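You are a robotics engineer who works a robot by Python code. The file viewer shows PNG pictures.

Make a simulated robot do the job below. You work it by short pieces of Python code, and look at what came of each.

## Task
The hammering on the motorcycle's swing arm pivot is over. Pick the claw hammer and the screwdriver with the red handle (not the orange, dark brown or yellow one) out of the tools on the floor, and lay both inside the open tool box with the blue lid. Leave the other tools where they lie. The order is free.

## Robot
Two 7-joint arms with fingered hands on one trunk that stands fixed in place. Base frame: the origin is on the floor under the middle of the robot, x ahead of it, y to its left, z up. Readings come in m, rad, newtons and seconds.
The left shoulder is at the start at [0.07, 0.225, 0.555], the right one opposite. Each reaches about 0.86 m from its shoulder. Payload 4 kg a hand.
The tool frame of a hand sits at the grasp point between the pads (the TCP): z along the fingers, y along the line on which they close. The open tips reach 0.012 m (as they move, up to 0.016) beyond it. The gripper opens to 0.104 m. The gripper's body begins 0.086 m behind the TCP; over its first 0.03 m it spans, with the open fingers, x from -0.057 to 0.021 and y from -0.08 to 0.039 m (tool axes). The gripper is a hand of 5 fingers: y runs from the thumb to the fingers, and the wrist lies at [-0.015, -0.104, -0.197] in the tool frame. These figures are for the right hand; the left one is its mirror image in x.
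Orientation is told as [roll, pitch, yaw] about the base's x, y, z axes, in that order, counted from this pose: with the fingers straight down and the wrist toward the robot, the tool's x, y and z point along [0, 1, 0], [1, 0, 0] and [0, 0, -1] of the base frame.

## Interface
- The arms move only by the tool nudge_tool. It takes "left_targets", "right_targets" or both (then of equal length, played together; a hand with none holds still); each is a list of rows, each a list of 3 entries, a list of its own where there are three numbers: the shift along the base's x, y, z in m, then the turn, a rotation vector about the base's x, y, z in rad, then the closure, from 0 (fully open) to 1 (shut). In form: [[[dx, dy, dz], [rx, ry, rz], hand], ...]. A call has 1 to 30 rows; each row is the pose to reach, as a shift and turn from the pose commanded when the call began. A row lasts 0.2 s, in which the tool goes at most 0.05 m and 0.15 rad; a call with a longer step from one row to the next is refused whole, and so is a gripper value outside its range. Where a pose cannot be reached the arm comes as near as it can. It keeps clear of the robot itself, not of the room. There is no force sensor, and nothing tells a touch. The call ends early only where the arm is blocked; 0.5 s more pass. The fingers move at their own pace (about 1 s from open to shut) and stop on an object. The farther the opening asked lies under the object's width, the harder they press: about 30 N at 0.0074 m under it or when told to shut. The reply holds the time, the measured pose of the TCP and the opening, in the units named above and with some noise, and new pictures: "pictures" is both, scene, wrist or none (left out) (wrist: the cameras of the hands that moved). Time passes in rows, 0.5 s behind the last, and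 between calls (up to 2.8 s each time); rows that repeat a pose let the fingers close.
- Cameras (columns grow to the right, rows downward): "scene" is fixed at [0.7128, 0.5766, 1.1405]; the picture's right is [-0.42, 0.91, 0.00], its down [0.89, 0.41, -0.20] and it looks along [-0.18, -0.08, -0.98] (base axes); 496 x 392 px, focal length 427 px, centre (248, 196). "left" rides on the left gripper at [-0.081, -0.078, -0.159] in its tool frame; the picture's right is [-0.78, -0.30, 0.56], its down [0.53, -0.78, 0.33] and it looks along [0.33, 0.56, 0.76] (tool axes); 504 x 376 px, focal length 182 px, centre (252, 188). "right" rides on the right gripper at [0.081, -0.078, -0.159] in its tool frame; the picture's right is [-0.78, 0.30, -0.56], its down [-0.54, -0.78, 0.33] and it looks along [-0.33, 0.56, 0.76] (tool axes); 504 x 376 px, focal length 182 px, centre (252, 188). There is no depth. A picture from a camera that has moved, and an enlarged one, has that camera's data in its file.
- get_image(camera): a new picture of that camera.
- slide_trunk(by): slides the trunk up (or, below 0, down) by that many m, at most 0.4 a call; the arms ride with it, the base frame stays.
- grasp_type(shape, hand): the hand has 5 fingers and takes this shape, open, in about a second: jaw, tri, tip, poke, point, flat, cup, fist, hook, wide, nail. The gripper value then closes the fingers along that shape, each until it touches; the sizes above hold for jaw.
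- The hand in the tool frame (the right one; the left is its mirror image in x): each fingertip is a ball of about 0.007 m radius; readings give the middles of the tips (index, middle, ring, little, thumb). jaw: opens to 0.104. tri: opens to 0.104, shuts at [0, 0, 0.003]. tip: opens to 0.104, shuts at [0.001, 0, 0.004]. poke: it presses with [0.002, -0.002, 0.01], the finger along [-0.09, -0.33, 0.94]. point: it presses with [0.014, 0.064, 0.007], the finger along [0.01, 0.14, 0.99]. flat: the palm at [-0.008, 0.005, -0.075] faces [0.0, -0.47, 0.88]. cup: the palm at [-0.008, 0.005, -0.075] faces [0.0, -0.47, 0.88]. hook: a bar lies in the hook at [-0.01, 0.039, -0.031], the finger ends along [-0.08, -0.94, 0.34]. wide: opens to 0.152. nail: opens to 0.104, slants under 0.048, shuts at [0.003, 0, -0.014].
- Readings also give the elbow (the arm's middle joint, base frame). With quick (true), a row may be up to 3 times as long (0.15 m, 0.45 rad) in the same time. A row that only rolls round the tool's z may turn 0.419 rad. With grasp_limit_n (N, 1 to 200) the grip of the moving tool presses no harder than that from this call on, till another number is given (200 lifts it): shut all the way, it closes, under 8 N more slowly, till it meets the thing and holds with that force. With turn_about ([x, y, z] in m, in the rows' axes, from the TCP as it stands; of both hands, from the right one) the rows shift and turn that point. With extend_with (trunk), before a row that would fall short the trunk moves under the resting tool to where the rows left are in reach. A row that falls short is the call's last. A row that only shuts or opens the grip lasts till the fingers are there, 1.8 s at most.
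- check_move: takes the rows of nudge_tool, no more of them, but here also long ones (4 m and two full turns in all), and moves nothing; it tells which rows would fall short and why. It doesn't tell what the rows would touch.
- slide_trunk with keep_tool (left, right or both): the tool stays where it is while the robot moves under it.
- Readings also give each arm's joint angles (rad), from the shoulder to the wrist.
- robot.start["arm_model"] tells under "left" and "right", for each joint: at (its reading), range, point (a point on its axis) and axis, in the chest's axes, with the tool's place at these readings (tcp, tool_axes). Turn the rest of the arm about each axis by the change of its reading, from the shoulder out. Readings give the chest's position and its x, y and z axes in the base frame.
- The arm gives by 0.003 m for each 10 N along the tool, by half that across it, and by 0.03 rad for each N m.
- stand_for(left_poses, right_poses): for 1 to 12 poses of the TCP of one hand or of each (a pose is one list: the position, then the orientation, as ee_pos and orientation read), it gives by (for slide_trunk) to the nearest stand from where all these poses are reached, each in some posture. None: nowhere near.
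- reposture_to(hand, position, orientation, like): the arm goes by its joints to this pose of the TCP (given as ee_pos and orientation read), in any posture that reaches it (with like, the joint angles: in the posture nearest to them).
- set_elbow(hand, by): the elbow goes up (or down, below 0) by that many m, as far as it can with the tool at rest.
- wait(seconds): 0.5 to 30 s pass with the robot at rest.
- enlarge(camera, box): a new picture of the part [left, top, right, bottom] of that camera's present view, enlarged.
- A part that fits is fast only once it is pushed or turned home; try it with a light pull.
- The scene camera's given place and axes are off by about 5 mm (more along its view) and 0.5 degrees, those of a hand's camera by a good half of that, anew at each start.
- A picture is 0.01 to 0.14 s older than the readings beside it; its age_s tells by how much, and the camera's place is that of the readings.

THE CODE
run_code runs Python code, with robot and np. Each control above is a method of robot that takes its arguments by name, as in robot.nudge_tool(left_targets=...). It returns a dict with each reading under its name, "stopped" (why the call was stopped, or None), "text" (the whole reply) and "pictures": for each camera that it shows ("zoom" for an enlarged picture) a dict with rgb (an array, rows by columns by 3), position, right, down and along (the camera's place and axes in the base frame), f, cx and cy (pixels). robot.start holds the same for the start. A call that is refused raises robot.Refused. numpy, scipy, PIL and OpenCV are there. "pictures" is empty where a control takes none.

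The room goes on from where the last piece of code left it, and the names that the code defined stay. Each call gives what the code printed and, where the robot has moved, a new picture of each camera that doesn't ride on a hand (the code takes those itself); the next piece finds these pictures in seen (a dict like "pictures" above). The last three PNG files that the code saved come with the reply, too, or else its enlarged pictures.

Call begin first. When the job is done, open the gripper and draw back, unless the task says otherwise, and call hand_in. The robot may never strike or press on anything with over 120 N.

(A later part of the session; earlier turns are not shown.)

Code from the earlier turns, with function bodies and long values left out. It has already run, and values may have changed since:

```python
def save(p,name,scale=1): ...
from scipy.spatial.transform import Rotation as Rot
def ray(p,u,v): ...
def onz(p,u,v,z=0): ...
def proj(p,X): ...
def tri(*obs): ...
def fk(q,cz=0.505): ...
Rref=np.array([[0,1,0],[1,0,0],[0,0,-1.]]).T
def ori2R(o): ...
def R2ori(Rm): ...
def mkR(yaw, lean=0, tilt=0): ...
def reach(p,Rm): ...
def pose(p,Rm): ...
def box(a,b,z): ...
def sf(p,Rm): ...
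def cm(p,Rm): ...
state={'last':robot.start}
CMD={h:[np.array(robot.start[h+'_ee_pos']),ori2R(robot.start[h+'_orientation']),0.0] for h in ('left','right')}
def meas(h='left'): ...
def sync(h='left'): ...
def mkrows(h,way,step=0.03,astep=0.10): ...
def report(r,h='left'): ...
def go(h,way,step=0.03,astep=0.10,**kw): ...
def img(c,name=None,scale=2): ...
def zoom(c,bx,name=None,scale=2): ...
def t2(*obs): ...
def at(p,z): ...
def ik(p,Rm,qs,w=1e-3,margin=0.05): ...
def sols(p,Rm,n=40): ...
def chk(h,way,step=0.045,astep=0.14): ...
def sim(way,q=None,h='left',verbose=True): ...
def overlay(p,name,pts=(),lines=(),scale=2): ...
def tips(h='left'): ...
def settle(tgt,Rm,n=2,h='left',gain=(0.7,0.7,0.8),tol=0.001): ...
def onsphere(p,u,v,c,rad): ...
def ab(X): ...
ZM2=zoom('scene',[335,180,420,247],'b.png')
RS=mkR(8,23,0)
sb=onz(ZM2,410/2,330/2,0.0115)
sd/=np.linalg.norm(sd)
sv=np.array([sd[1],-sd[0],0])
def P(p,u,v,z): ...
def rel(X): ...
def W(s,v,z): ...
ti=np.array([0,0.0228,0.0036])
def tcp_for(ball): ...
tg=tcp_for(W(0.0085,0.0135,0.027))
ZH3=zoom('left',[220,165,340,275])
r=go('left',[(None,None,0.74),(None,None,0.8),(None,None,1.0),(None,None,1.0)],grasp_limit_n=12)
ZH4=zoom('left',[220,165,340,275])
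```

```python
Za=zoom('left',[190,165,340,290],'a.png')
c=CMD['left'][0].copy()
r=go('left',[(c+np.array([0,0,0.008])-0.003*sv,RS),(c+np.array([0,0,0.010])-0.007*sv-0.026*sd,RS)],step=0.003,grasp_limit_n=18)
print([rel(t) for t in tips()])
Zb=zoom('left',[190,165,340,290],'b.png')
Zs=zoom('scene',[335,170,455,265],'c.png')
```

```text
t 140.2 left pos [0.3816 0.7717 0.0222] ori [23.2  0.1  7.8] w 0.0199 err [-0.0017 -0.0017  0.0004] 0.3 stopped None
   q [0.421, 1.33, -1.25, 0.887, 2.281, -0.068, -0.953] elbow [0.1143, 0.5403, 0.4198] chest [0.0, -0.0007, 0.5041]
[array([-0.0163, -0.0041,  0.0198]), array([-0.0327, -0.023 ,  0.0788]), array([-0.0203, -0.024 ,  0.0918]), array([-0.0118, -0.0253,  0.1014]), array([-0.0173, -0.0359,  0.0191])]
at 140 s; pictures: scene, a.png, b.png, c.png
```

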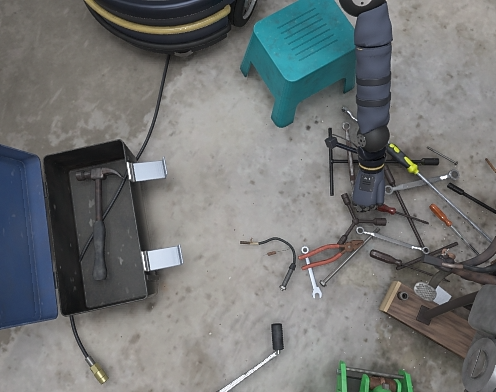

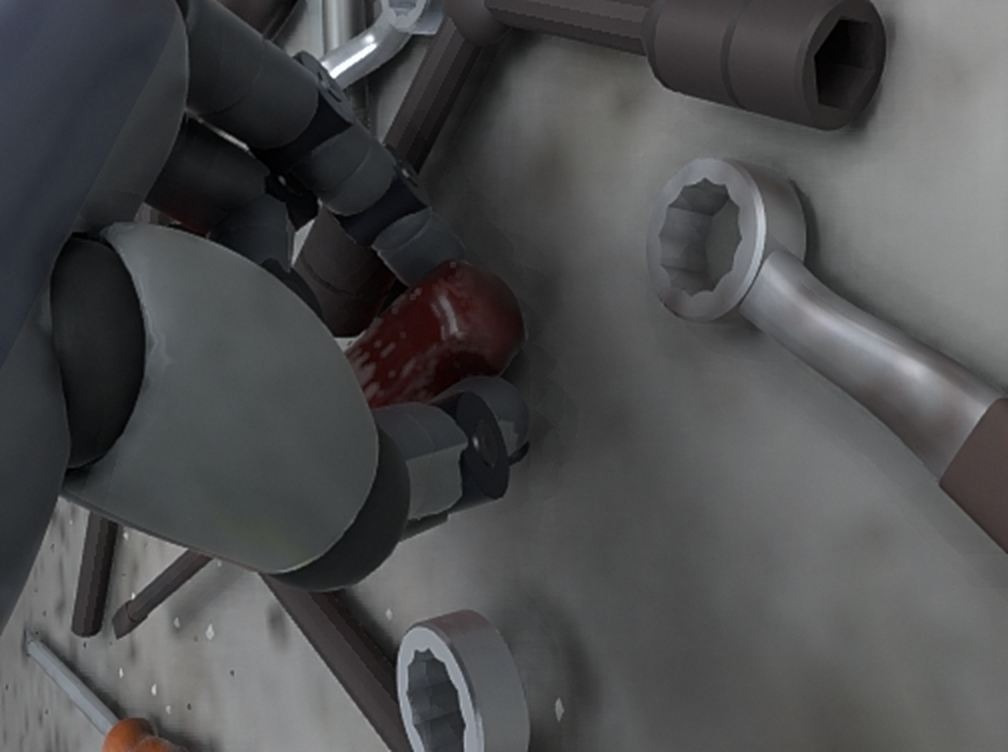

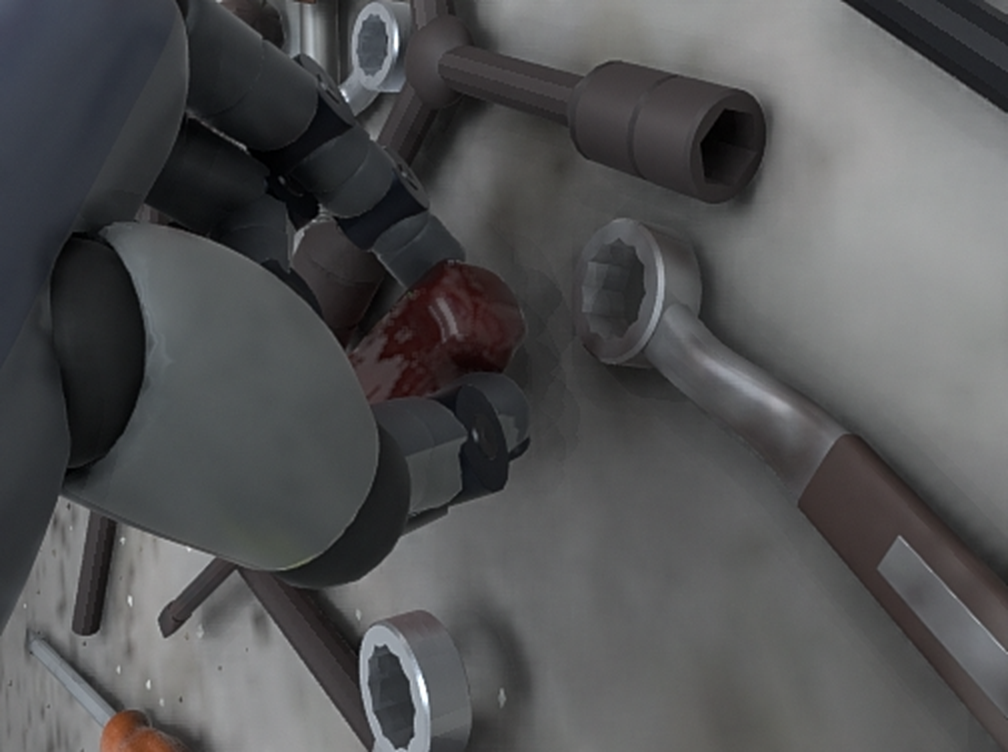

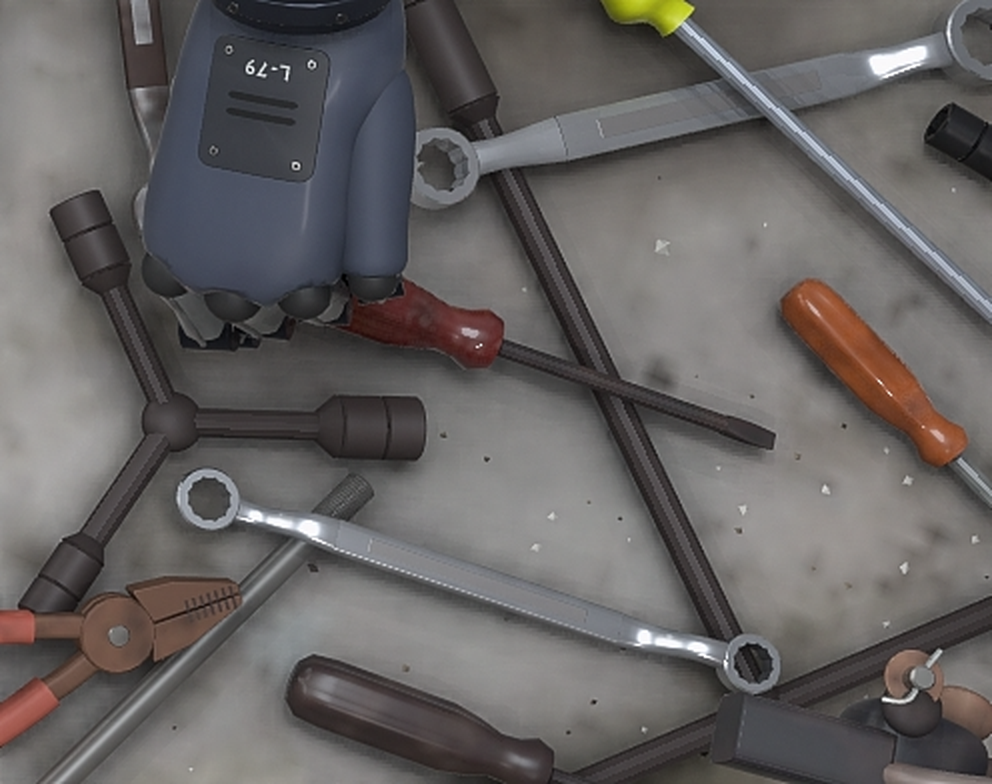

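```python
c=CMD['left'][0].copy()
r=go('left',[(c+np.array([0,0,-0.0085]),RS)],step=0.003)
for g in (0.85,0.78,0.7): r=go('left',[(None,None,g)])
r=go('left',[(c+np.array([0,0,0.02]),RS),(c+np.array([0.01,0.0,0.075]),RS)],step=0.012)
r=robot.grasp_type(shape='tri',hand='left');state['last']=r;CMD['left'][2]=0.0
r=go('left',[(None,None,0.62)]);print(r['left_fingertips'])
ZH5=zoom('left',[235,180,355,290],'a.png')
Zs=zoom('scene',[335,170,455,265],'c.png')
```

```text
t 141.1 left pos [0.3826 0.7725 0.0144] ori [23.2  0.1  7.8] w 0.0187 err [-0.0007 -0.0009  0.0011] 0.3 stopped None
   q [0.377, 1.302, -1.183, 0.855, 2.288, -0.079, -0.991] elbow [0.1179, 0.5361, 0.4093] chest [0.0, -0.0007, 0.5041]
t 141.7 left pos [0.3828 0.7725 0.0146] ori [23.2  0.1  7.8] w 0.0186 err [-0.0005 -0.0009  0.0013] 0.3 stopped None
   q [0.379, 1.302, -1.185, 0.857, 2.288, -0.077, -0.991] elbow [0.1179, 0.5361, 0.4093] chest [0.0, -0.0007, 0.5041]
t 142.4 left pos [0.3827 0.7726 0.0148] ori [23.2  0.1  7.8] w 0.0226 err [-0.0006 -0.0008  0.0015] 0.3 stopped None
   q [0.379, 1.302, -1.185, 0.857, 2.288, -0.077, -0.991] elbow [0.1179, 0.5361, 0.4093] chest [0.0, -0.0007, 0.5041]
t 143.3 left pos [0.3828 0.7726 0.0149] ori [23.2  0.1  7.8] w 0.0323 err [-0.0005 -0.0008  0.0016] 0.3 stopped None
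   q [0.379, 1.302, -1.185, 0.857, 2.288, -0.077, -0.991] elbow [0.1179, 0.5361, 0.4093] chest [0.0, -0.0007, 0.5041]
t 145.4 left pos [0.3928 0.7711 0.0973] ori [23.2  0.1  7.8] w 0.0323 err [-0.0005 -0.0023  0.0005] 0.3 stopped None
   q [1.232, 1.497, -2.056, 1.096, 1.632, -0.108, -0.208] elbow [0.1047, 0.5529, 0.4866] chest [0.0004, 0.0, 0.5067]
t 148.1 left pos [0.3932 0.7713 0.0974] ori [23.2  0.1  7.8] w 0.0397 err [-0.0001 -0.0021  0.0006] 0.3 stopped None
   q [1.23, 1.496, -2.054, 1.094, 1.635, -0.108, -0.211] elbow [0.1077, 0.5539, 0.4859] chest [0.0005, 0.0, 0.5067]
[[-0.0081, 0.0264, 0.0036], [0.0087, 0.0271, 0.0029], [0.0246, -0.0057, -0.0553], [0.0365, -0.0084, -0.0623], [-0.0005, -0.0283, 0.0029]]
at 148 s; pictures: scene, a.png, c.png
```

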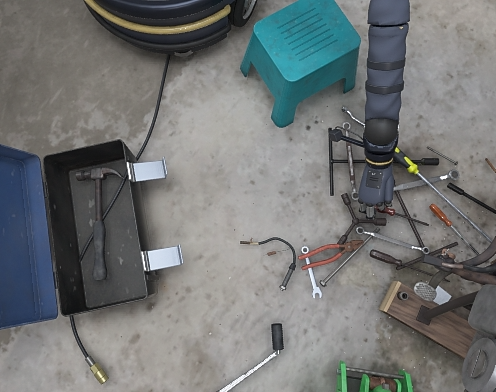

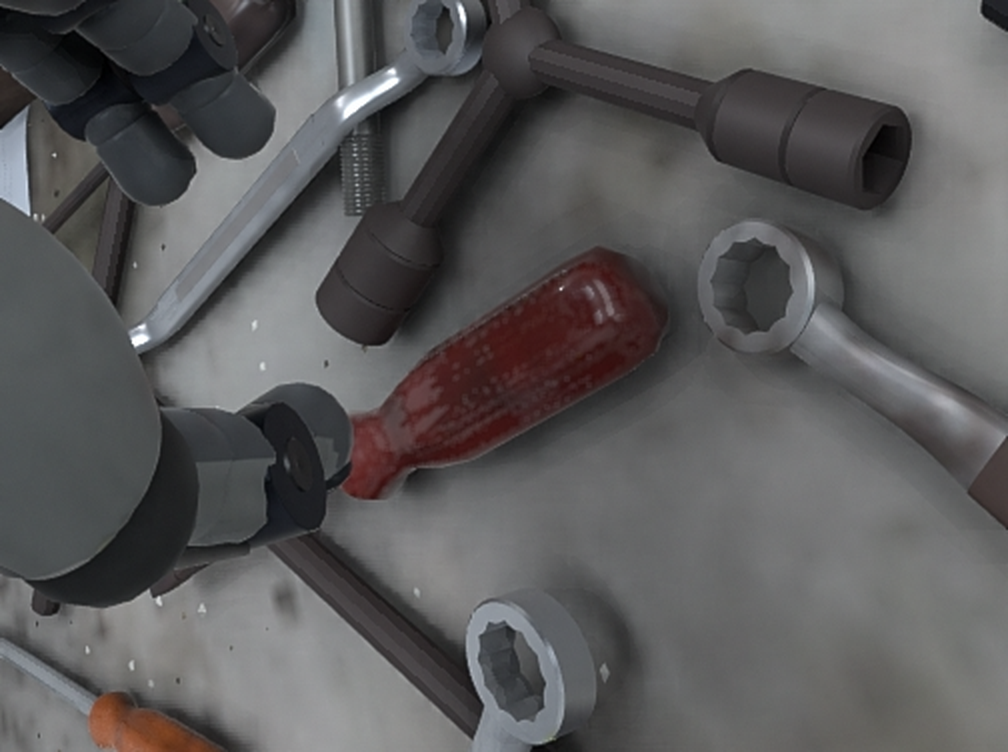

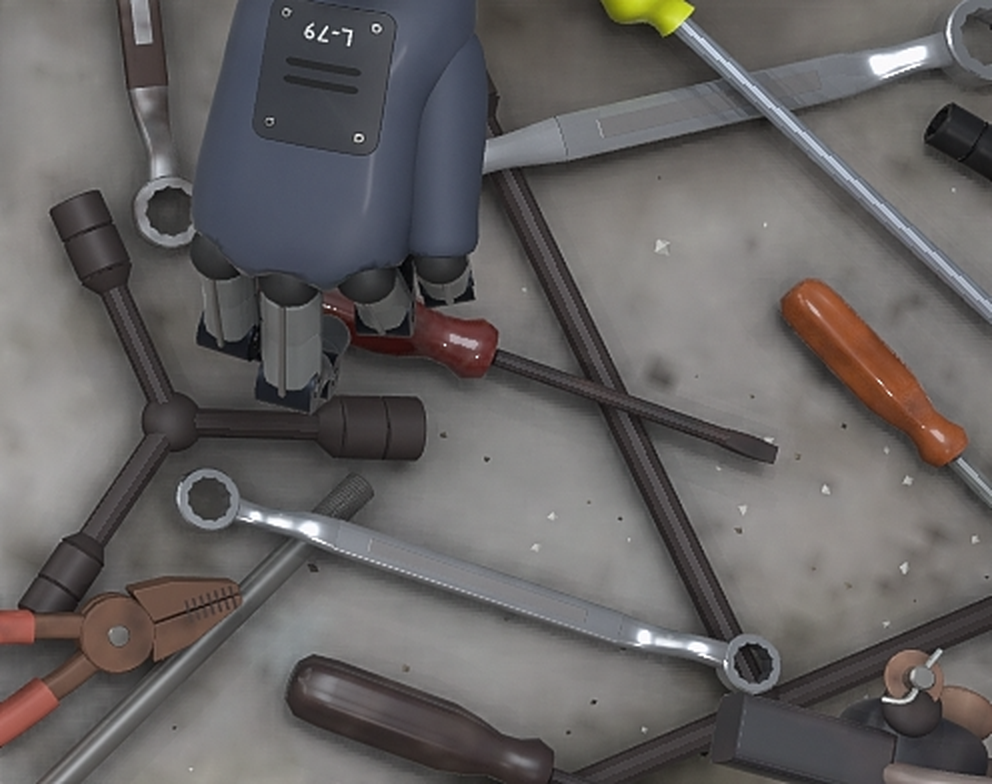

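```python
print('axis',rel(P(ZH5,617,303,.0115)),rel(P(ZH5,452,406,.0115)),rel(P(ZH5,368,455,.012)),'butt',rel(P(ZH5,642,286,.0115)))
print('socket',rel(P(ZH5,402,235,.0095)),rel(P(ZH5,360,305,.0095)),'hub',rel(P(ZH5,520,53,.0095)))
print('ring',rel(P(ZH5,525,667,.017)))
print('scene neck,tip',rel(P(Zs,495,357,.0125)),rel(P(Zs,776,453,.0125)),'socket',rel(P(Zs,340,427,.0095)),rel(P(Zs,425,428,.0095)),'ring',rel(P(ZM2,615,120,.017)))
for s in (0.02,0.025,0.03):
    for args in ((4,22,0),(4,25,0),(4,28,0),(8,25,0)):
        print(s,args,round(reach(W(s,-0.018,0.013),mkR(*args))[1],4))
```

```text
axis [-0.0221 -0.0145  0.0115] [ 0.027  -0.0106  0.0115] [ 0.0564 -0.0078  0.012 ] butt [-0.0287 -0.0148  0.0115]
socket [0.0211 0.0288 0.0095] [0.0424 0.023  0.0095] hub [-0.0302  0.0409  0.0095]
ring [ 0.0325 -0.0614  0.017 ]
scene neck,tip [ 0.0665 -0.0043  0.0125] [0.1601 0.0018 0.0125] socket [0.0238 0.0311 0.0095] [0.0503 0.0239 0.0095] ring [ 0.0336 -0.0596  0.017 ]
0.02 (4, 22, 0) 0.6343
0.02 (4, 25, 0) 0.6283
0.02 (4, 28, 0) 0.6228
0.02 (8, 25, 0) 0.6248
0.025 (4, 22, 0) 0.6381
0.025 (4, 25, 0) 0.632
0.025 (4, 28, 0) 0.6265
0.025 (8, 25, 0) 0.6285
0.03 (4, 22, 0) 0.6419
0.03 (4, 25, 0) 0.6358
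0.03 (4, 28, 0) 0.6302
0.03 (8, 25, 0) 0.6322
at 148 s; pictures: none, as the robot has not moved
```

```python
RS=mkR(4.5,23,0)
r=go('left',[(None,None,0.70)]);print(r['left_fingertips'],r['left_grip_width'])
tg=W(0.0135,-0.0145,0.032)
way=[(at(tg,0.06)+np.array([0.001,0.002,0]),RS),(tg+np.array([0.001,0.002,-0.002]),RS)]
if chk('left',way+[(at(tg,0.012),RS)]):
    r=go('left',way,step=0.01);settle(tg,RS,1)
    print([rel(t) for t in tips()])
    ZH3=zoom('left',[220,165,340,275]);overlay(ZH3,'o.png',tips()+[at(t,z) for t,z in zip(tips()[:2],(0.008,0.015))],[(W(-0.022,-0.0145,.0115),W(0.056,-0.008,.0115))])
```

```text
t 149.2 left pos [0.3932 0.7713 0.0974] ori [23.2  0.1  7.8] w 0.0325 err [-0.0001 -0.0021  0.0006] 0.3 stopped None
   q [1.23, 1.496, -2.054, 1.094, 1.635, -0.108, -0.211] elbow [0.1077, 0.5539, 0.4859] chest [0.0005, 0.0, 0.5067]
[[-0.0089, 0.0227, 0.0039], [0.0093, 0.0226, 0.0037], [0.0254, -0.0069, -0.0544], [0.0365, -0.0084, -0.0623], [-0.0003, -0.0232, 0.0033]] 0.0325
4 every row is in reach
t 151.3 left pos [0.3825 0.8002 0.0319] ori [23.1  0.2  4.4] w 0.0325 err [ 0.0004 -0.0049  0.0019] 0.2 stopped None
   q [0.377, 1.248, -1.066, 0.648, 2.658, -0.274, -1.508] elbow [0.1218, 0.5334, 0.3963] chest [0.0001, 0.0, 0.5069]
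t 151.8 left pos [0.3811 0.8048 0.0318] ori [23.1  0.2  4.4] w 0.0325 err [-0.0001 -0.0023  0.0017] 0.2 stopped None
   q [0.377, 1.239, -1.056, 0.627, 2.66, -0.288, -1.522] elbow [0.1256, 0.5334, 0.3965] chest [0.0002, 0.0001, 0.5069]
[array([0.0067, 0.0078, 0.0247]), array([0.0233, 0.0091, 0.032 ]), array([ 0.0178, -0.0208,  0.0918]), array([ 0.025 , -0.0217,  0.1034]), array([ 0.0181, -0.0373,  0.0287])]
at 152 s; pictures: scene, o.png
```

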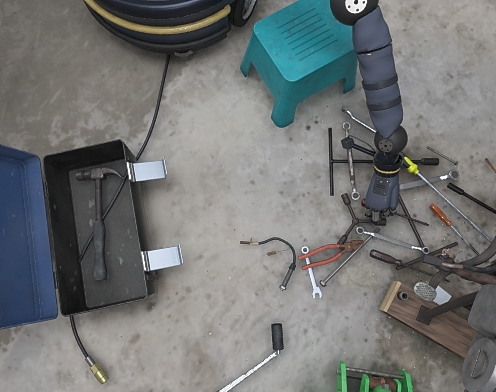

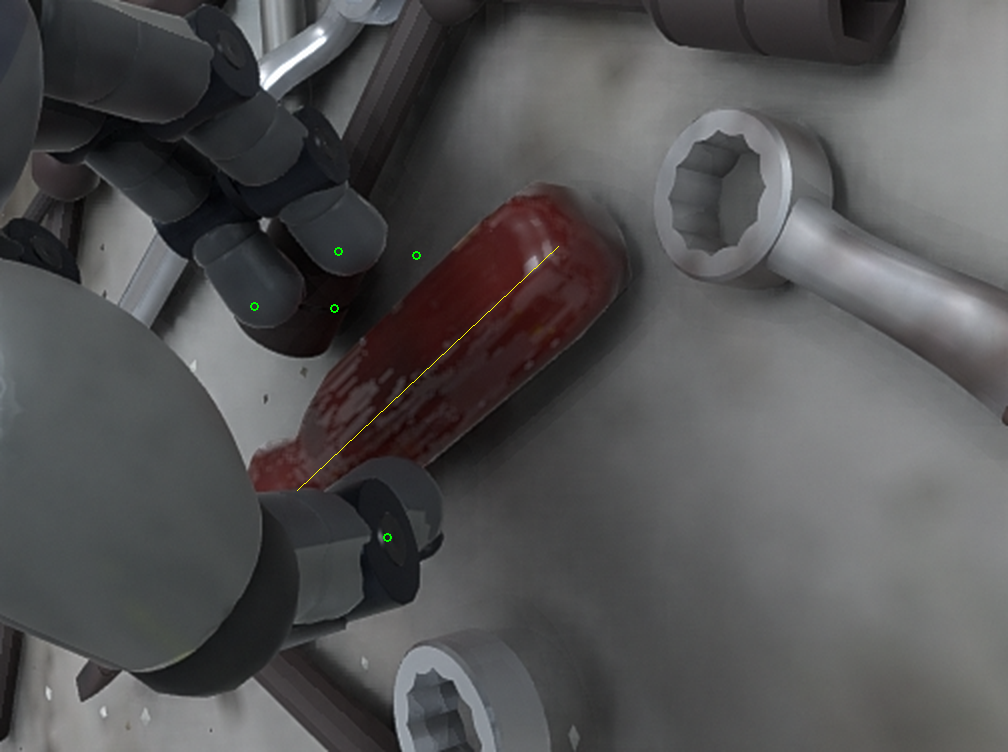

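```python
c=CMD['left'][0].copy()
way=[(c-0.002*sv-0.001*sd+np.array([0,0,-0.017]),RS)]
if chk('left',way):
    r=go('left',way,step=0.003);print([rel(t) for t in tips()])
    Za=zoom('left',[200,165,340,280],'a.png')
    r=go('left',[(None,None,0.75),(None,None,0.8),(None,None,1.0),(None,None,1.0)],grasp_limit_n=20);print([rel(t) for t in tips()])
    Zb=zoom('left',[200,165,340,280],'b.png');Zs=zoom('scene',[335,170,455,265],'c.png')
```

```text
1 every row is in reach
t 153.3 left pos [0.378  0.8049 0.0173] ori [23.1 -0.1  4.3] w 0.0323 err [-0.0014 -0.0009  0.0042] 0.3 stopped None
   q [0.286, 1.154, -0.782, 0.539, 2.442, -0.339, -1.499] elbow [0.1266, 0.5217, 0.3707] chest [-0.0, -0.0006, 0.5069]
[array([0.0073, 0.0048, 0.0103]), array([0.023 , 0.0051, 0.0172]), array([ 0.0183, -0.0242,  0.0773]), array([ 0.0255, -0.0251,  0.0889]), array([ 0.0187, -0.0403,  0.0141])]
t 155.0 left pos [0.3783 0.8046 0.0171] ori [23.3 -0.2  4.4] w 0.0208 err [-0.0011 -0.0012  0.004 ] 0.3 stopped None
   q [0.284, 1.154, -0.784, 0.543, 2.442, -0.333, -1.496] elbow [0.1266, 0.5217, 0.3707] chest [-0.0, -0.0005, 0.5068]
[array([0.0066, 0.0004, 0.0101]), array([ 0.0234, -0.0001,  0.0184]), array([ 0.0131, -0.0223,  0.0862]), array([ 0.0224, -0.0229,  0.0952]), array([ 0.0174, -0.0315,  0.0152])]
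at 155 s; pictures: scene, a.png, b.png, c.png
```

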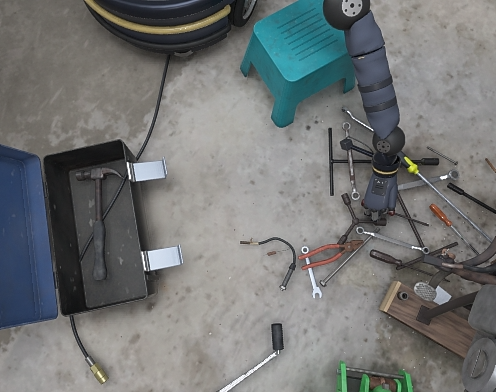

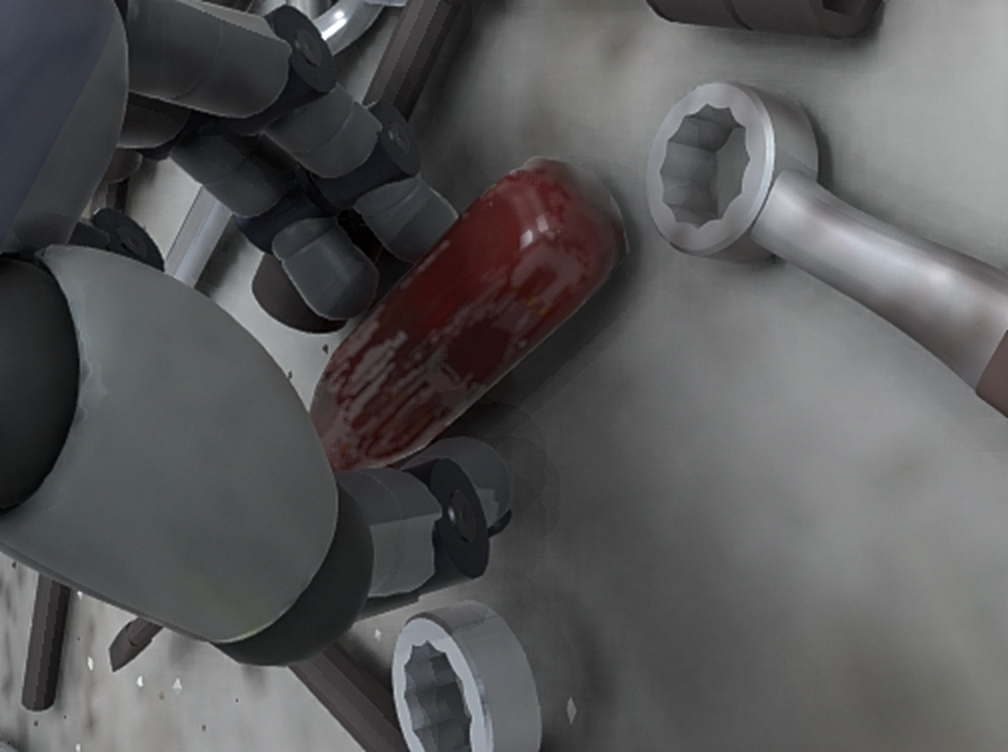

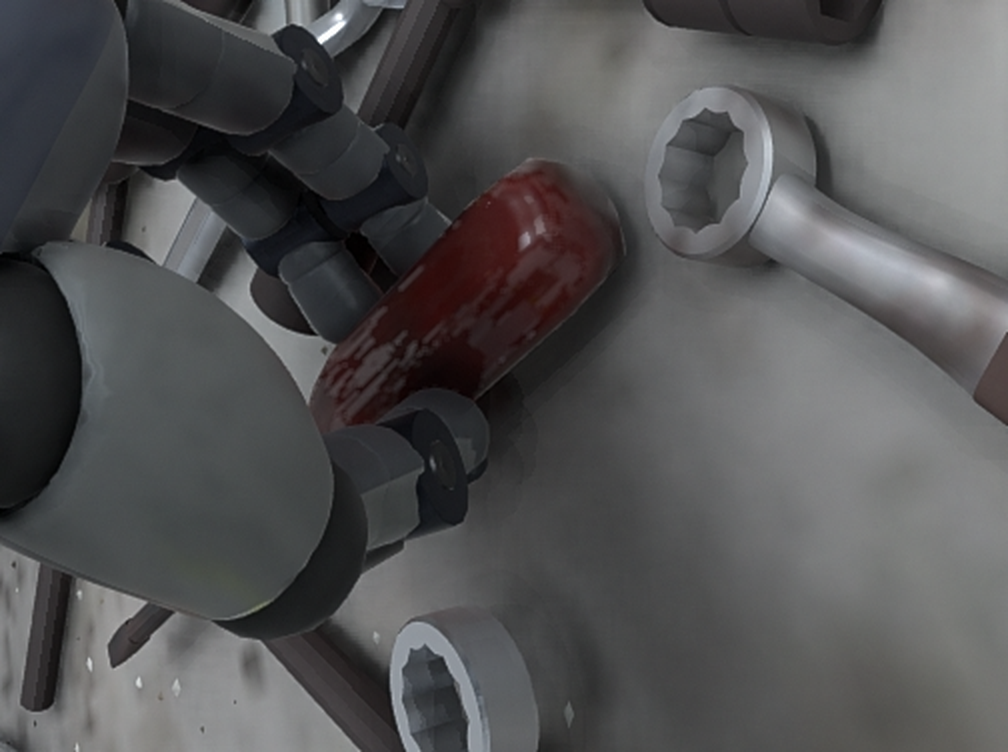

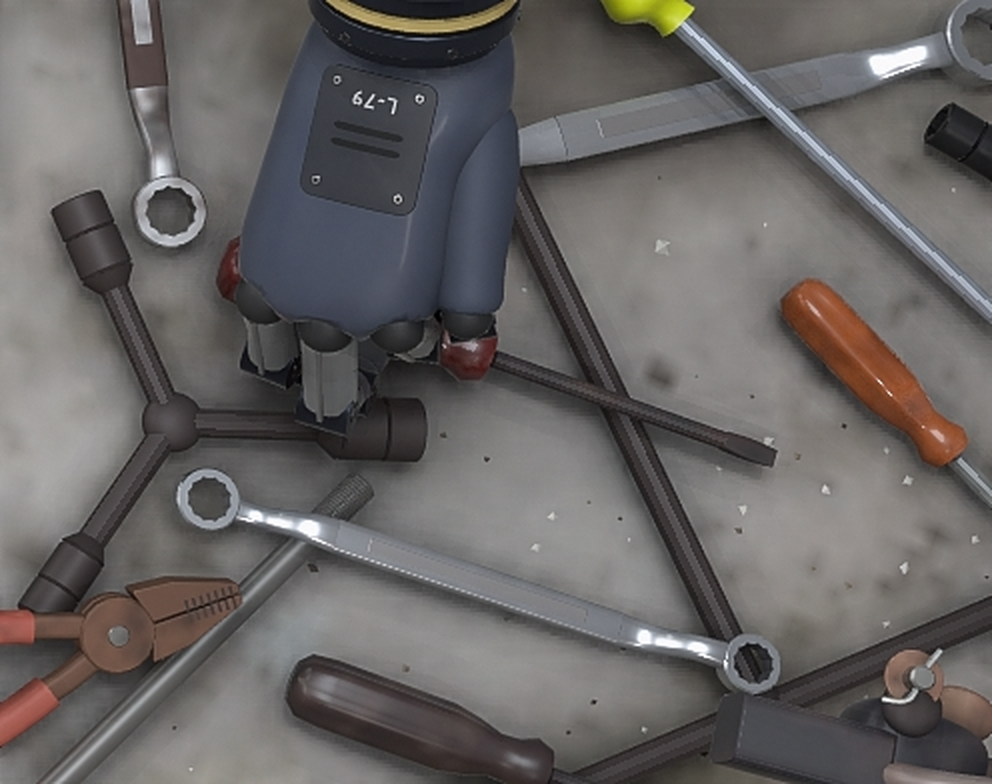

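```python
r=go('left',[(None,None,0.76)])
c=CMD['left'][0].copy()
r=go('left',[(c+np.array([0,0,-0.004]),RS)],step=0.002);print([rel(t) for t in tips()])
r=go('left',[(None,None,0.8),(None,None,1.0),(None,None,1.0)],grasp_limit_n=20);print([rel(t) for t in tips()])
Za=zoom('left',[200,165,340,280],'a.png')
r=go('left',[(c+np.array([0,-0.002,0.02]),RS)],step=0.004);print([rel(t) for t in tips()])
Zb=zoom('left',[200,165,340,280],'b.png');Zs=zoom('scene',[335,170,455,265],'c.png')
```

```text
t 156.1 left pos [0.3789 0.8047 0.0169] ori [23.4 -0.3  4.4] w 0.0261 err [-0.0005 -0.0011  0.0038] 0.5 stopped None
   q [0.281, 1.154, -0.778, 0.543, 2.443, -0.333, -1.503] elbow [0.1241, 0.521, 0.3696] chest [-0.0, -0.0005, 0.5068]
t 157.0 left pos [0.3791 0.8055 0.0157] ori [23.4 -0.5  4.4] w 0.0276 err [-0.0003 -0.0003  0.0066] 0.7 stopped None
   q [0.288, 1.138, -0.757, 0.515, 2.447, -0.346, -1.532] elbow [0.1287, 0.5188, 0.3653] chest [-0.0001, -0.0007, 0.5068]
[array([0.0078, 0.0033, 0.0088]), array([0.0237, 0.0009, 0.0178]), array([ 0.0157, -0.0241,  0.0796]), array([ 0.0236, -0.0248,  0.0901]), array([ 0.0181, -0.0338,  0.0134])]
t 158.1 left pos [0.3792 0.8058 0.0156] ori [23.4 -0.6  4.4] w 0.0221 err [-0.0002 -0.      0.0065] 0.7 stopped None
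   q [0.295, 1.134, -0.763, 0.508, 2.443, -0.349, -1.529] elbow [0.1275, 0.5187, 0.3688] chest [-0.0001, -0.0008, 0.5068]
[array([0.0087, 0.002 , 0.0085]), array([0.024 , 0.0012, 0.0163]), array([ 0.0156, -0.023 ,  0.0816]), array([ 0.0246, -0.0232,  0.0908]), array([ 0.0183, -0.0331,  0.0136])]
t 160.6 left pos [0.3804 0.8021 0.0356] ori [23.   0.   4.4] w 0.018 err [ 0.001  -0.0017  0.0025] 0.1 stopped None
   q [0.251, 1.239, -0.831, 0.672, 2.417, -0.288, -1.375] elbow [0.1111, 0.5324, 0.392] chest [0.0002, -0.0002, 0.5068]
[array([0.0048, 0.0025, 0.0283]), array([0.0202, 0.0018, 0.036 ]), array([ 0.0109, -0.0203,  0.1051]), array([ 0.0185, -0.0201,  0.1151]), array([ 0.0142, -0.0288,  0.0345])]
at 161 s; pictures: scene, a.png, b.png, c.png
```

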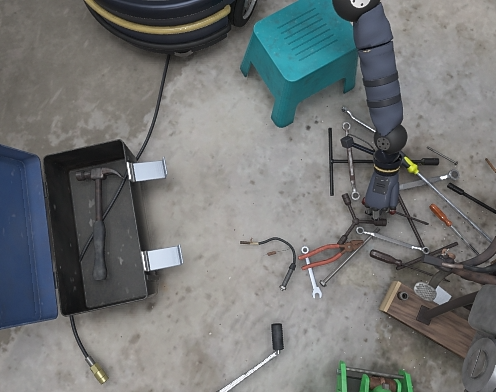

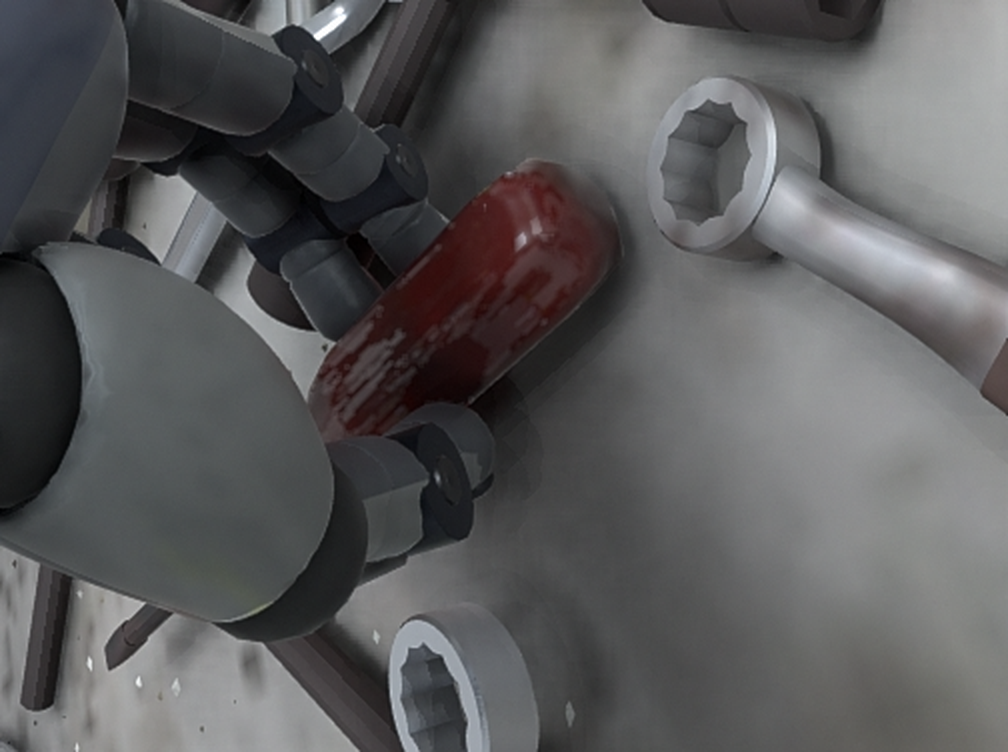

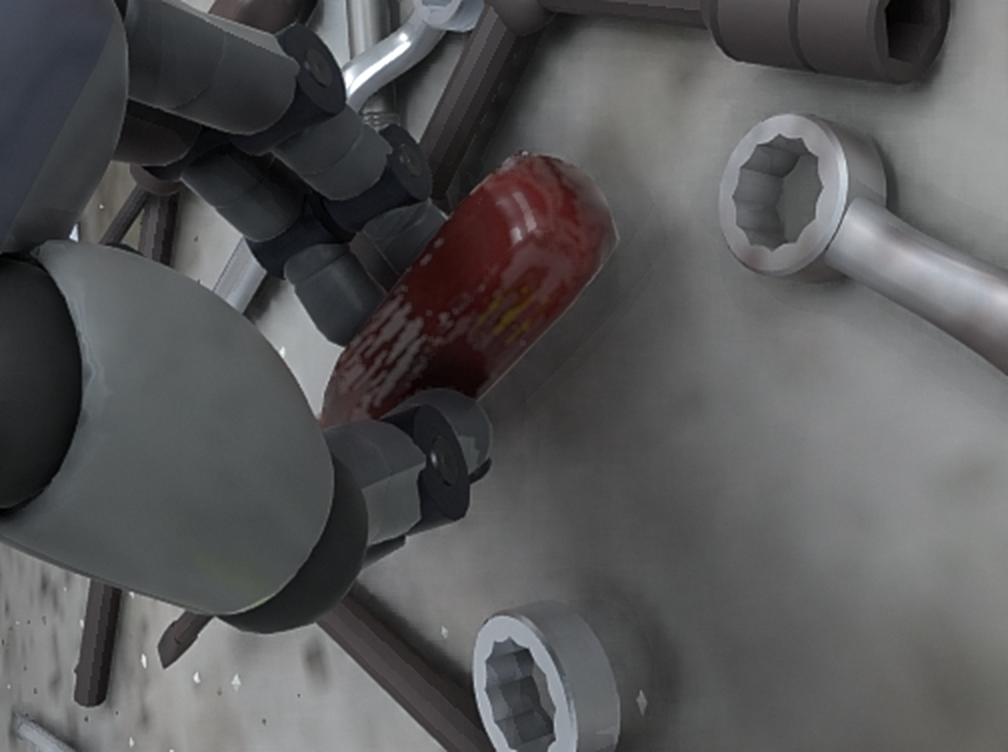

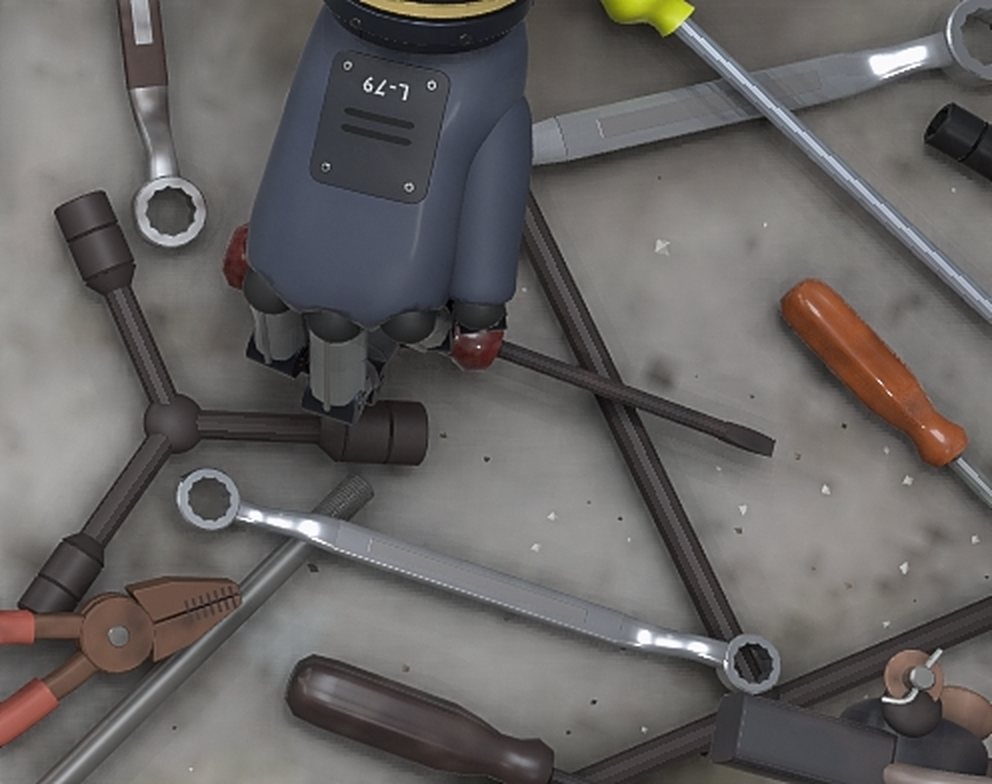

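```python
c=CMD['left'][0].copy()
r=go('left',[(c+np.array([0.005,-0.01,0.03]),RS)],step=0.005);print(r['left_fingertips'])
Zb=zoom('left',[200,165,340,280],'b.png')
chk('left',[([0.42,0.72,0.065],mkR(0,25)),([0.47,0.60,0.065],mkR(-15,25)),([0.50,0.48,0.065],mkR(-30,25))])
```

```text
t 162.5 left pos [0.3813 0.7923 0.0655] ori [23.3  0.   4.2] w 0.0182 err [-0.0031 -0.0015  0.0024] 0.4 stopped None
   q [0.248, 1.379, -0.944, 0.874, 2.363, -0.206, -1.171] elbow [0.0997, 0.5455, 0.432] chest [0.0002, -0.0001, 0.5068]
[[-0.0087, 0.0185, 0.0042], [0.0089, 0.0153, 0.0031], [0.0251, -0.0052, -0.066], [0.0368, -0.0049, -0.0713], [0.0, -0.0135, 0.0012]]
8 every row is in reach
at 162 s; pictures: scene, b.png
```

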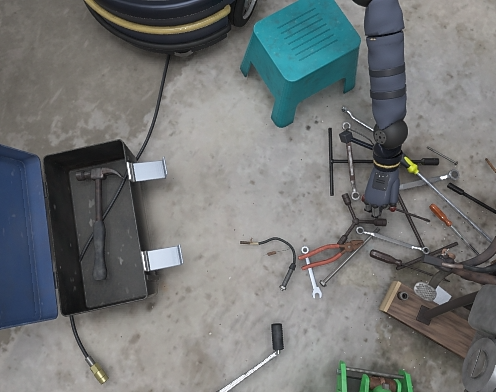

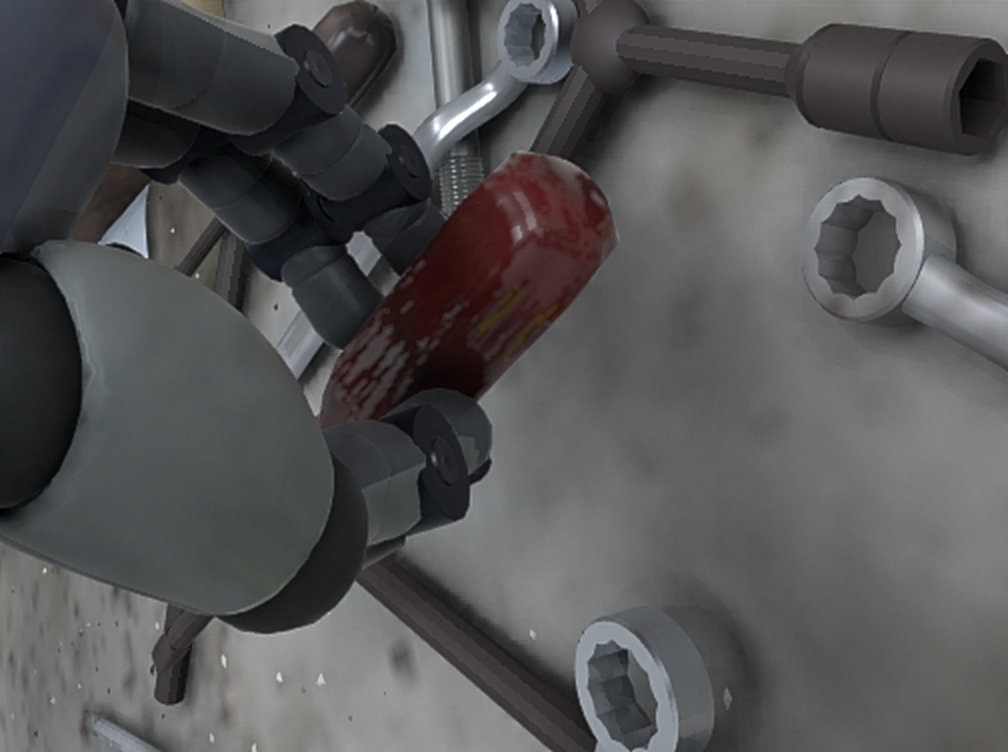

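```python
way=[([0.42,0.72,0.07],mkR(0,25)),([0.48,0.60,0.07],mkR(-15,25)),([0.52,0.47,0.07],mkR(-30,25))]
if chk('left',way):
    r=go('left',way,step=0.014,astep=0.05);print(r['left_fingertips'])
Zb=zoom('left',[200,165,340,280],'b.png')
ZB2=zoom('scene',[10,120,250,320],'c.png')
for n,(u,v) in dict(neck=(372,232),gripend=(374,396),butt=(378,626),claw=(470,228),face=(286,218)).items(): print(n,ab(P(ZB2,u,v,0.02)))
```

```text
9 every row is in reach
t 168.1 left pos [0.5198 0.4682 0.0724] ori [ 25.2   0.1 -30.2] w 0.0184 err [-0.0002 -0.0018  0.0024] 0.3 stopped None
   q [0.663, 1.283, -1.257, 1.606, 0.581, -0.374, 0.262] elbow [0.1413, 0.5369, 0.4254] chest [0.0004, 0.0008, 0.509]
[[-0.0088, 0.0158, 0.0038], [0.0089, 0.0166, 0.003], [0.0251, -0.0052, -0.066], [0.0368, -0.0049, -0.0713], [0.0, -0.0135, 0.0012]]
neck [ 0.5668 -0.2984  0.02  ]
gripend [ 0.6802 -0.3121  0.02  ]
butt [ 0.8322 -0.3295  0.02  ]
claw [ 0.5774 -0.2319  0.02  ]
face [ 0.545  -0.3553  0.02  ]
at 168 s; pictures: scene, b.png, c.png
```

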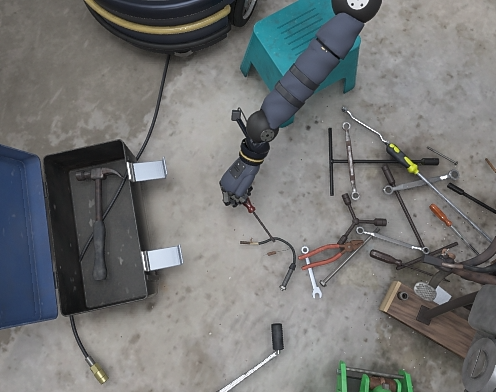

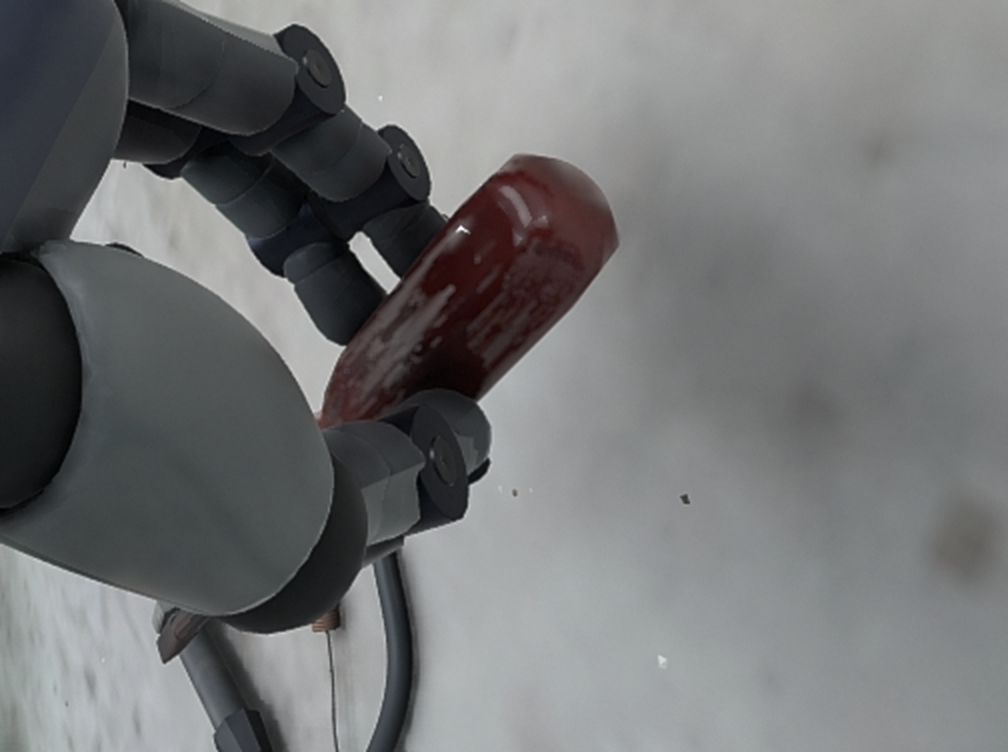

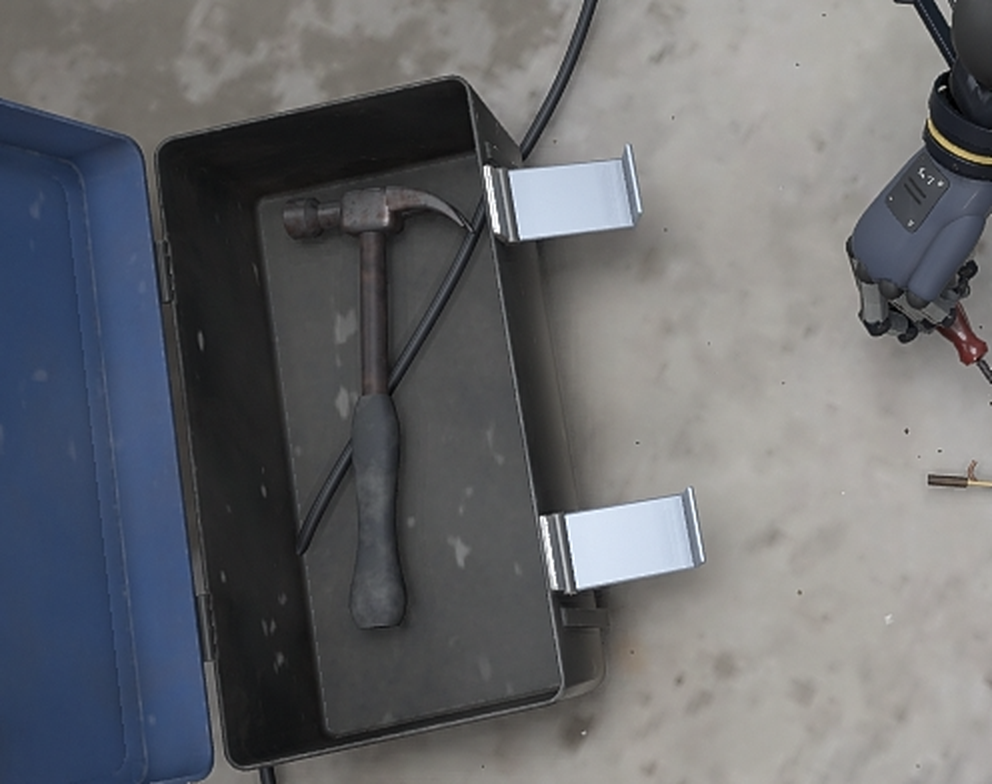

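```python
def mkR2(yaw,lean,roll):
    return Rot.from_euler('z',yaw,degrees=True).as_matrix()@Rref@Rot.from_euler('x',roll,degrees=True).as_matrix()@Rot.from_euler('y',lean,degrees=True).as_matrix()
RD=mkR2(-56,21,19);pd=box(0.675,-0.256,0.032)
print(reach(pd,RD),'camera',ab(pd+RD@np.array([-0.081,-0.078,-0.159])))
way=[([0.54,0.42,0.13],mkR2(-42,25,4)),([0.57,0.36,0.19],mkR2(-54,25,10)),(box(0.675,-0.256,0.19),mkR2(-56,23,19))]
if chk('left',way+[(pd,RD)]):
    r=go('left',way,step=0.015,astep=0.05);print(r['left_fingertips'])
    Zb=zoom('left',[200,165,340,280],'b.png');Lx=img('left','l.png');Rx=zoom('right',[150,0,330,180],'r.png')
```

```text
(array([0.6282, 0.192 , 0.2448]), np.float64(0.6166922575666376)) camera [ 0.544  -0.2159  0.1703]
13 every row is in reach
t 173.9 left pos [0.6932 0.1946 0.1931] ori [ 23.2  19.3 -55.9] w 0.0182 err [-0.0024  0.0013  0.0031] 0.3 stopped None
   q [1.274, 0.478, -1.365, 1.143, 1.089, -1.098, -0.471] elbow [0.3574, 0.361, 0.423] chest [-0.0003, -0.0005, 0.5093]
[[-0.0089, 0.0184, 0.004], [0.0089, 0.0166, 0.003], [0.0251, -0.0052, -0.066], [0.0368, -0.0049, -0.0713], [0.0, -0.0135, 0.0012]]
at 174 s; pictures: scene, b.png, l.png, r.png
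```

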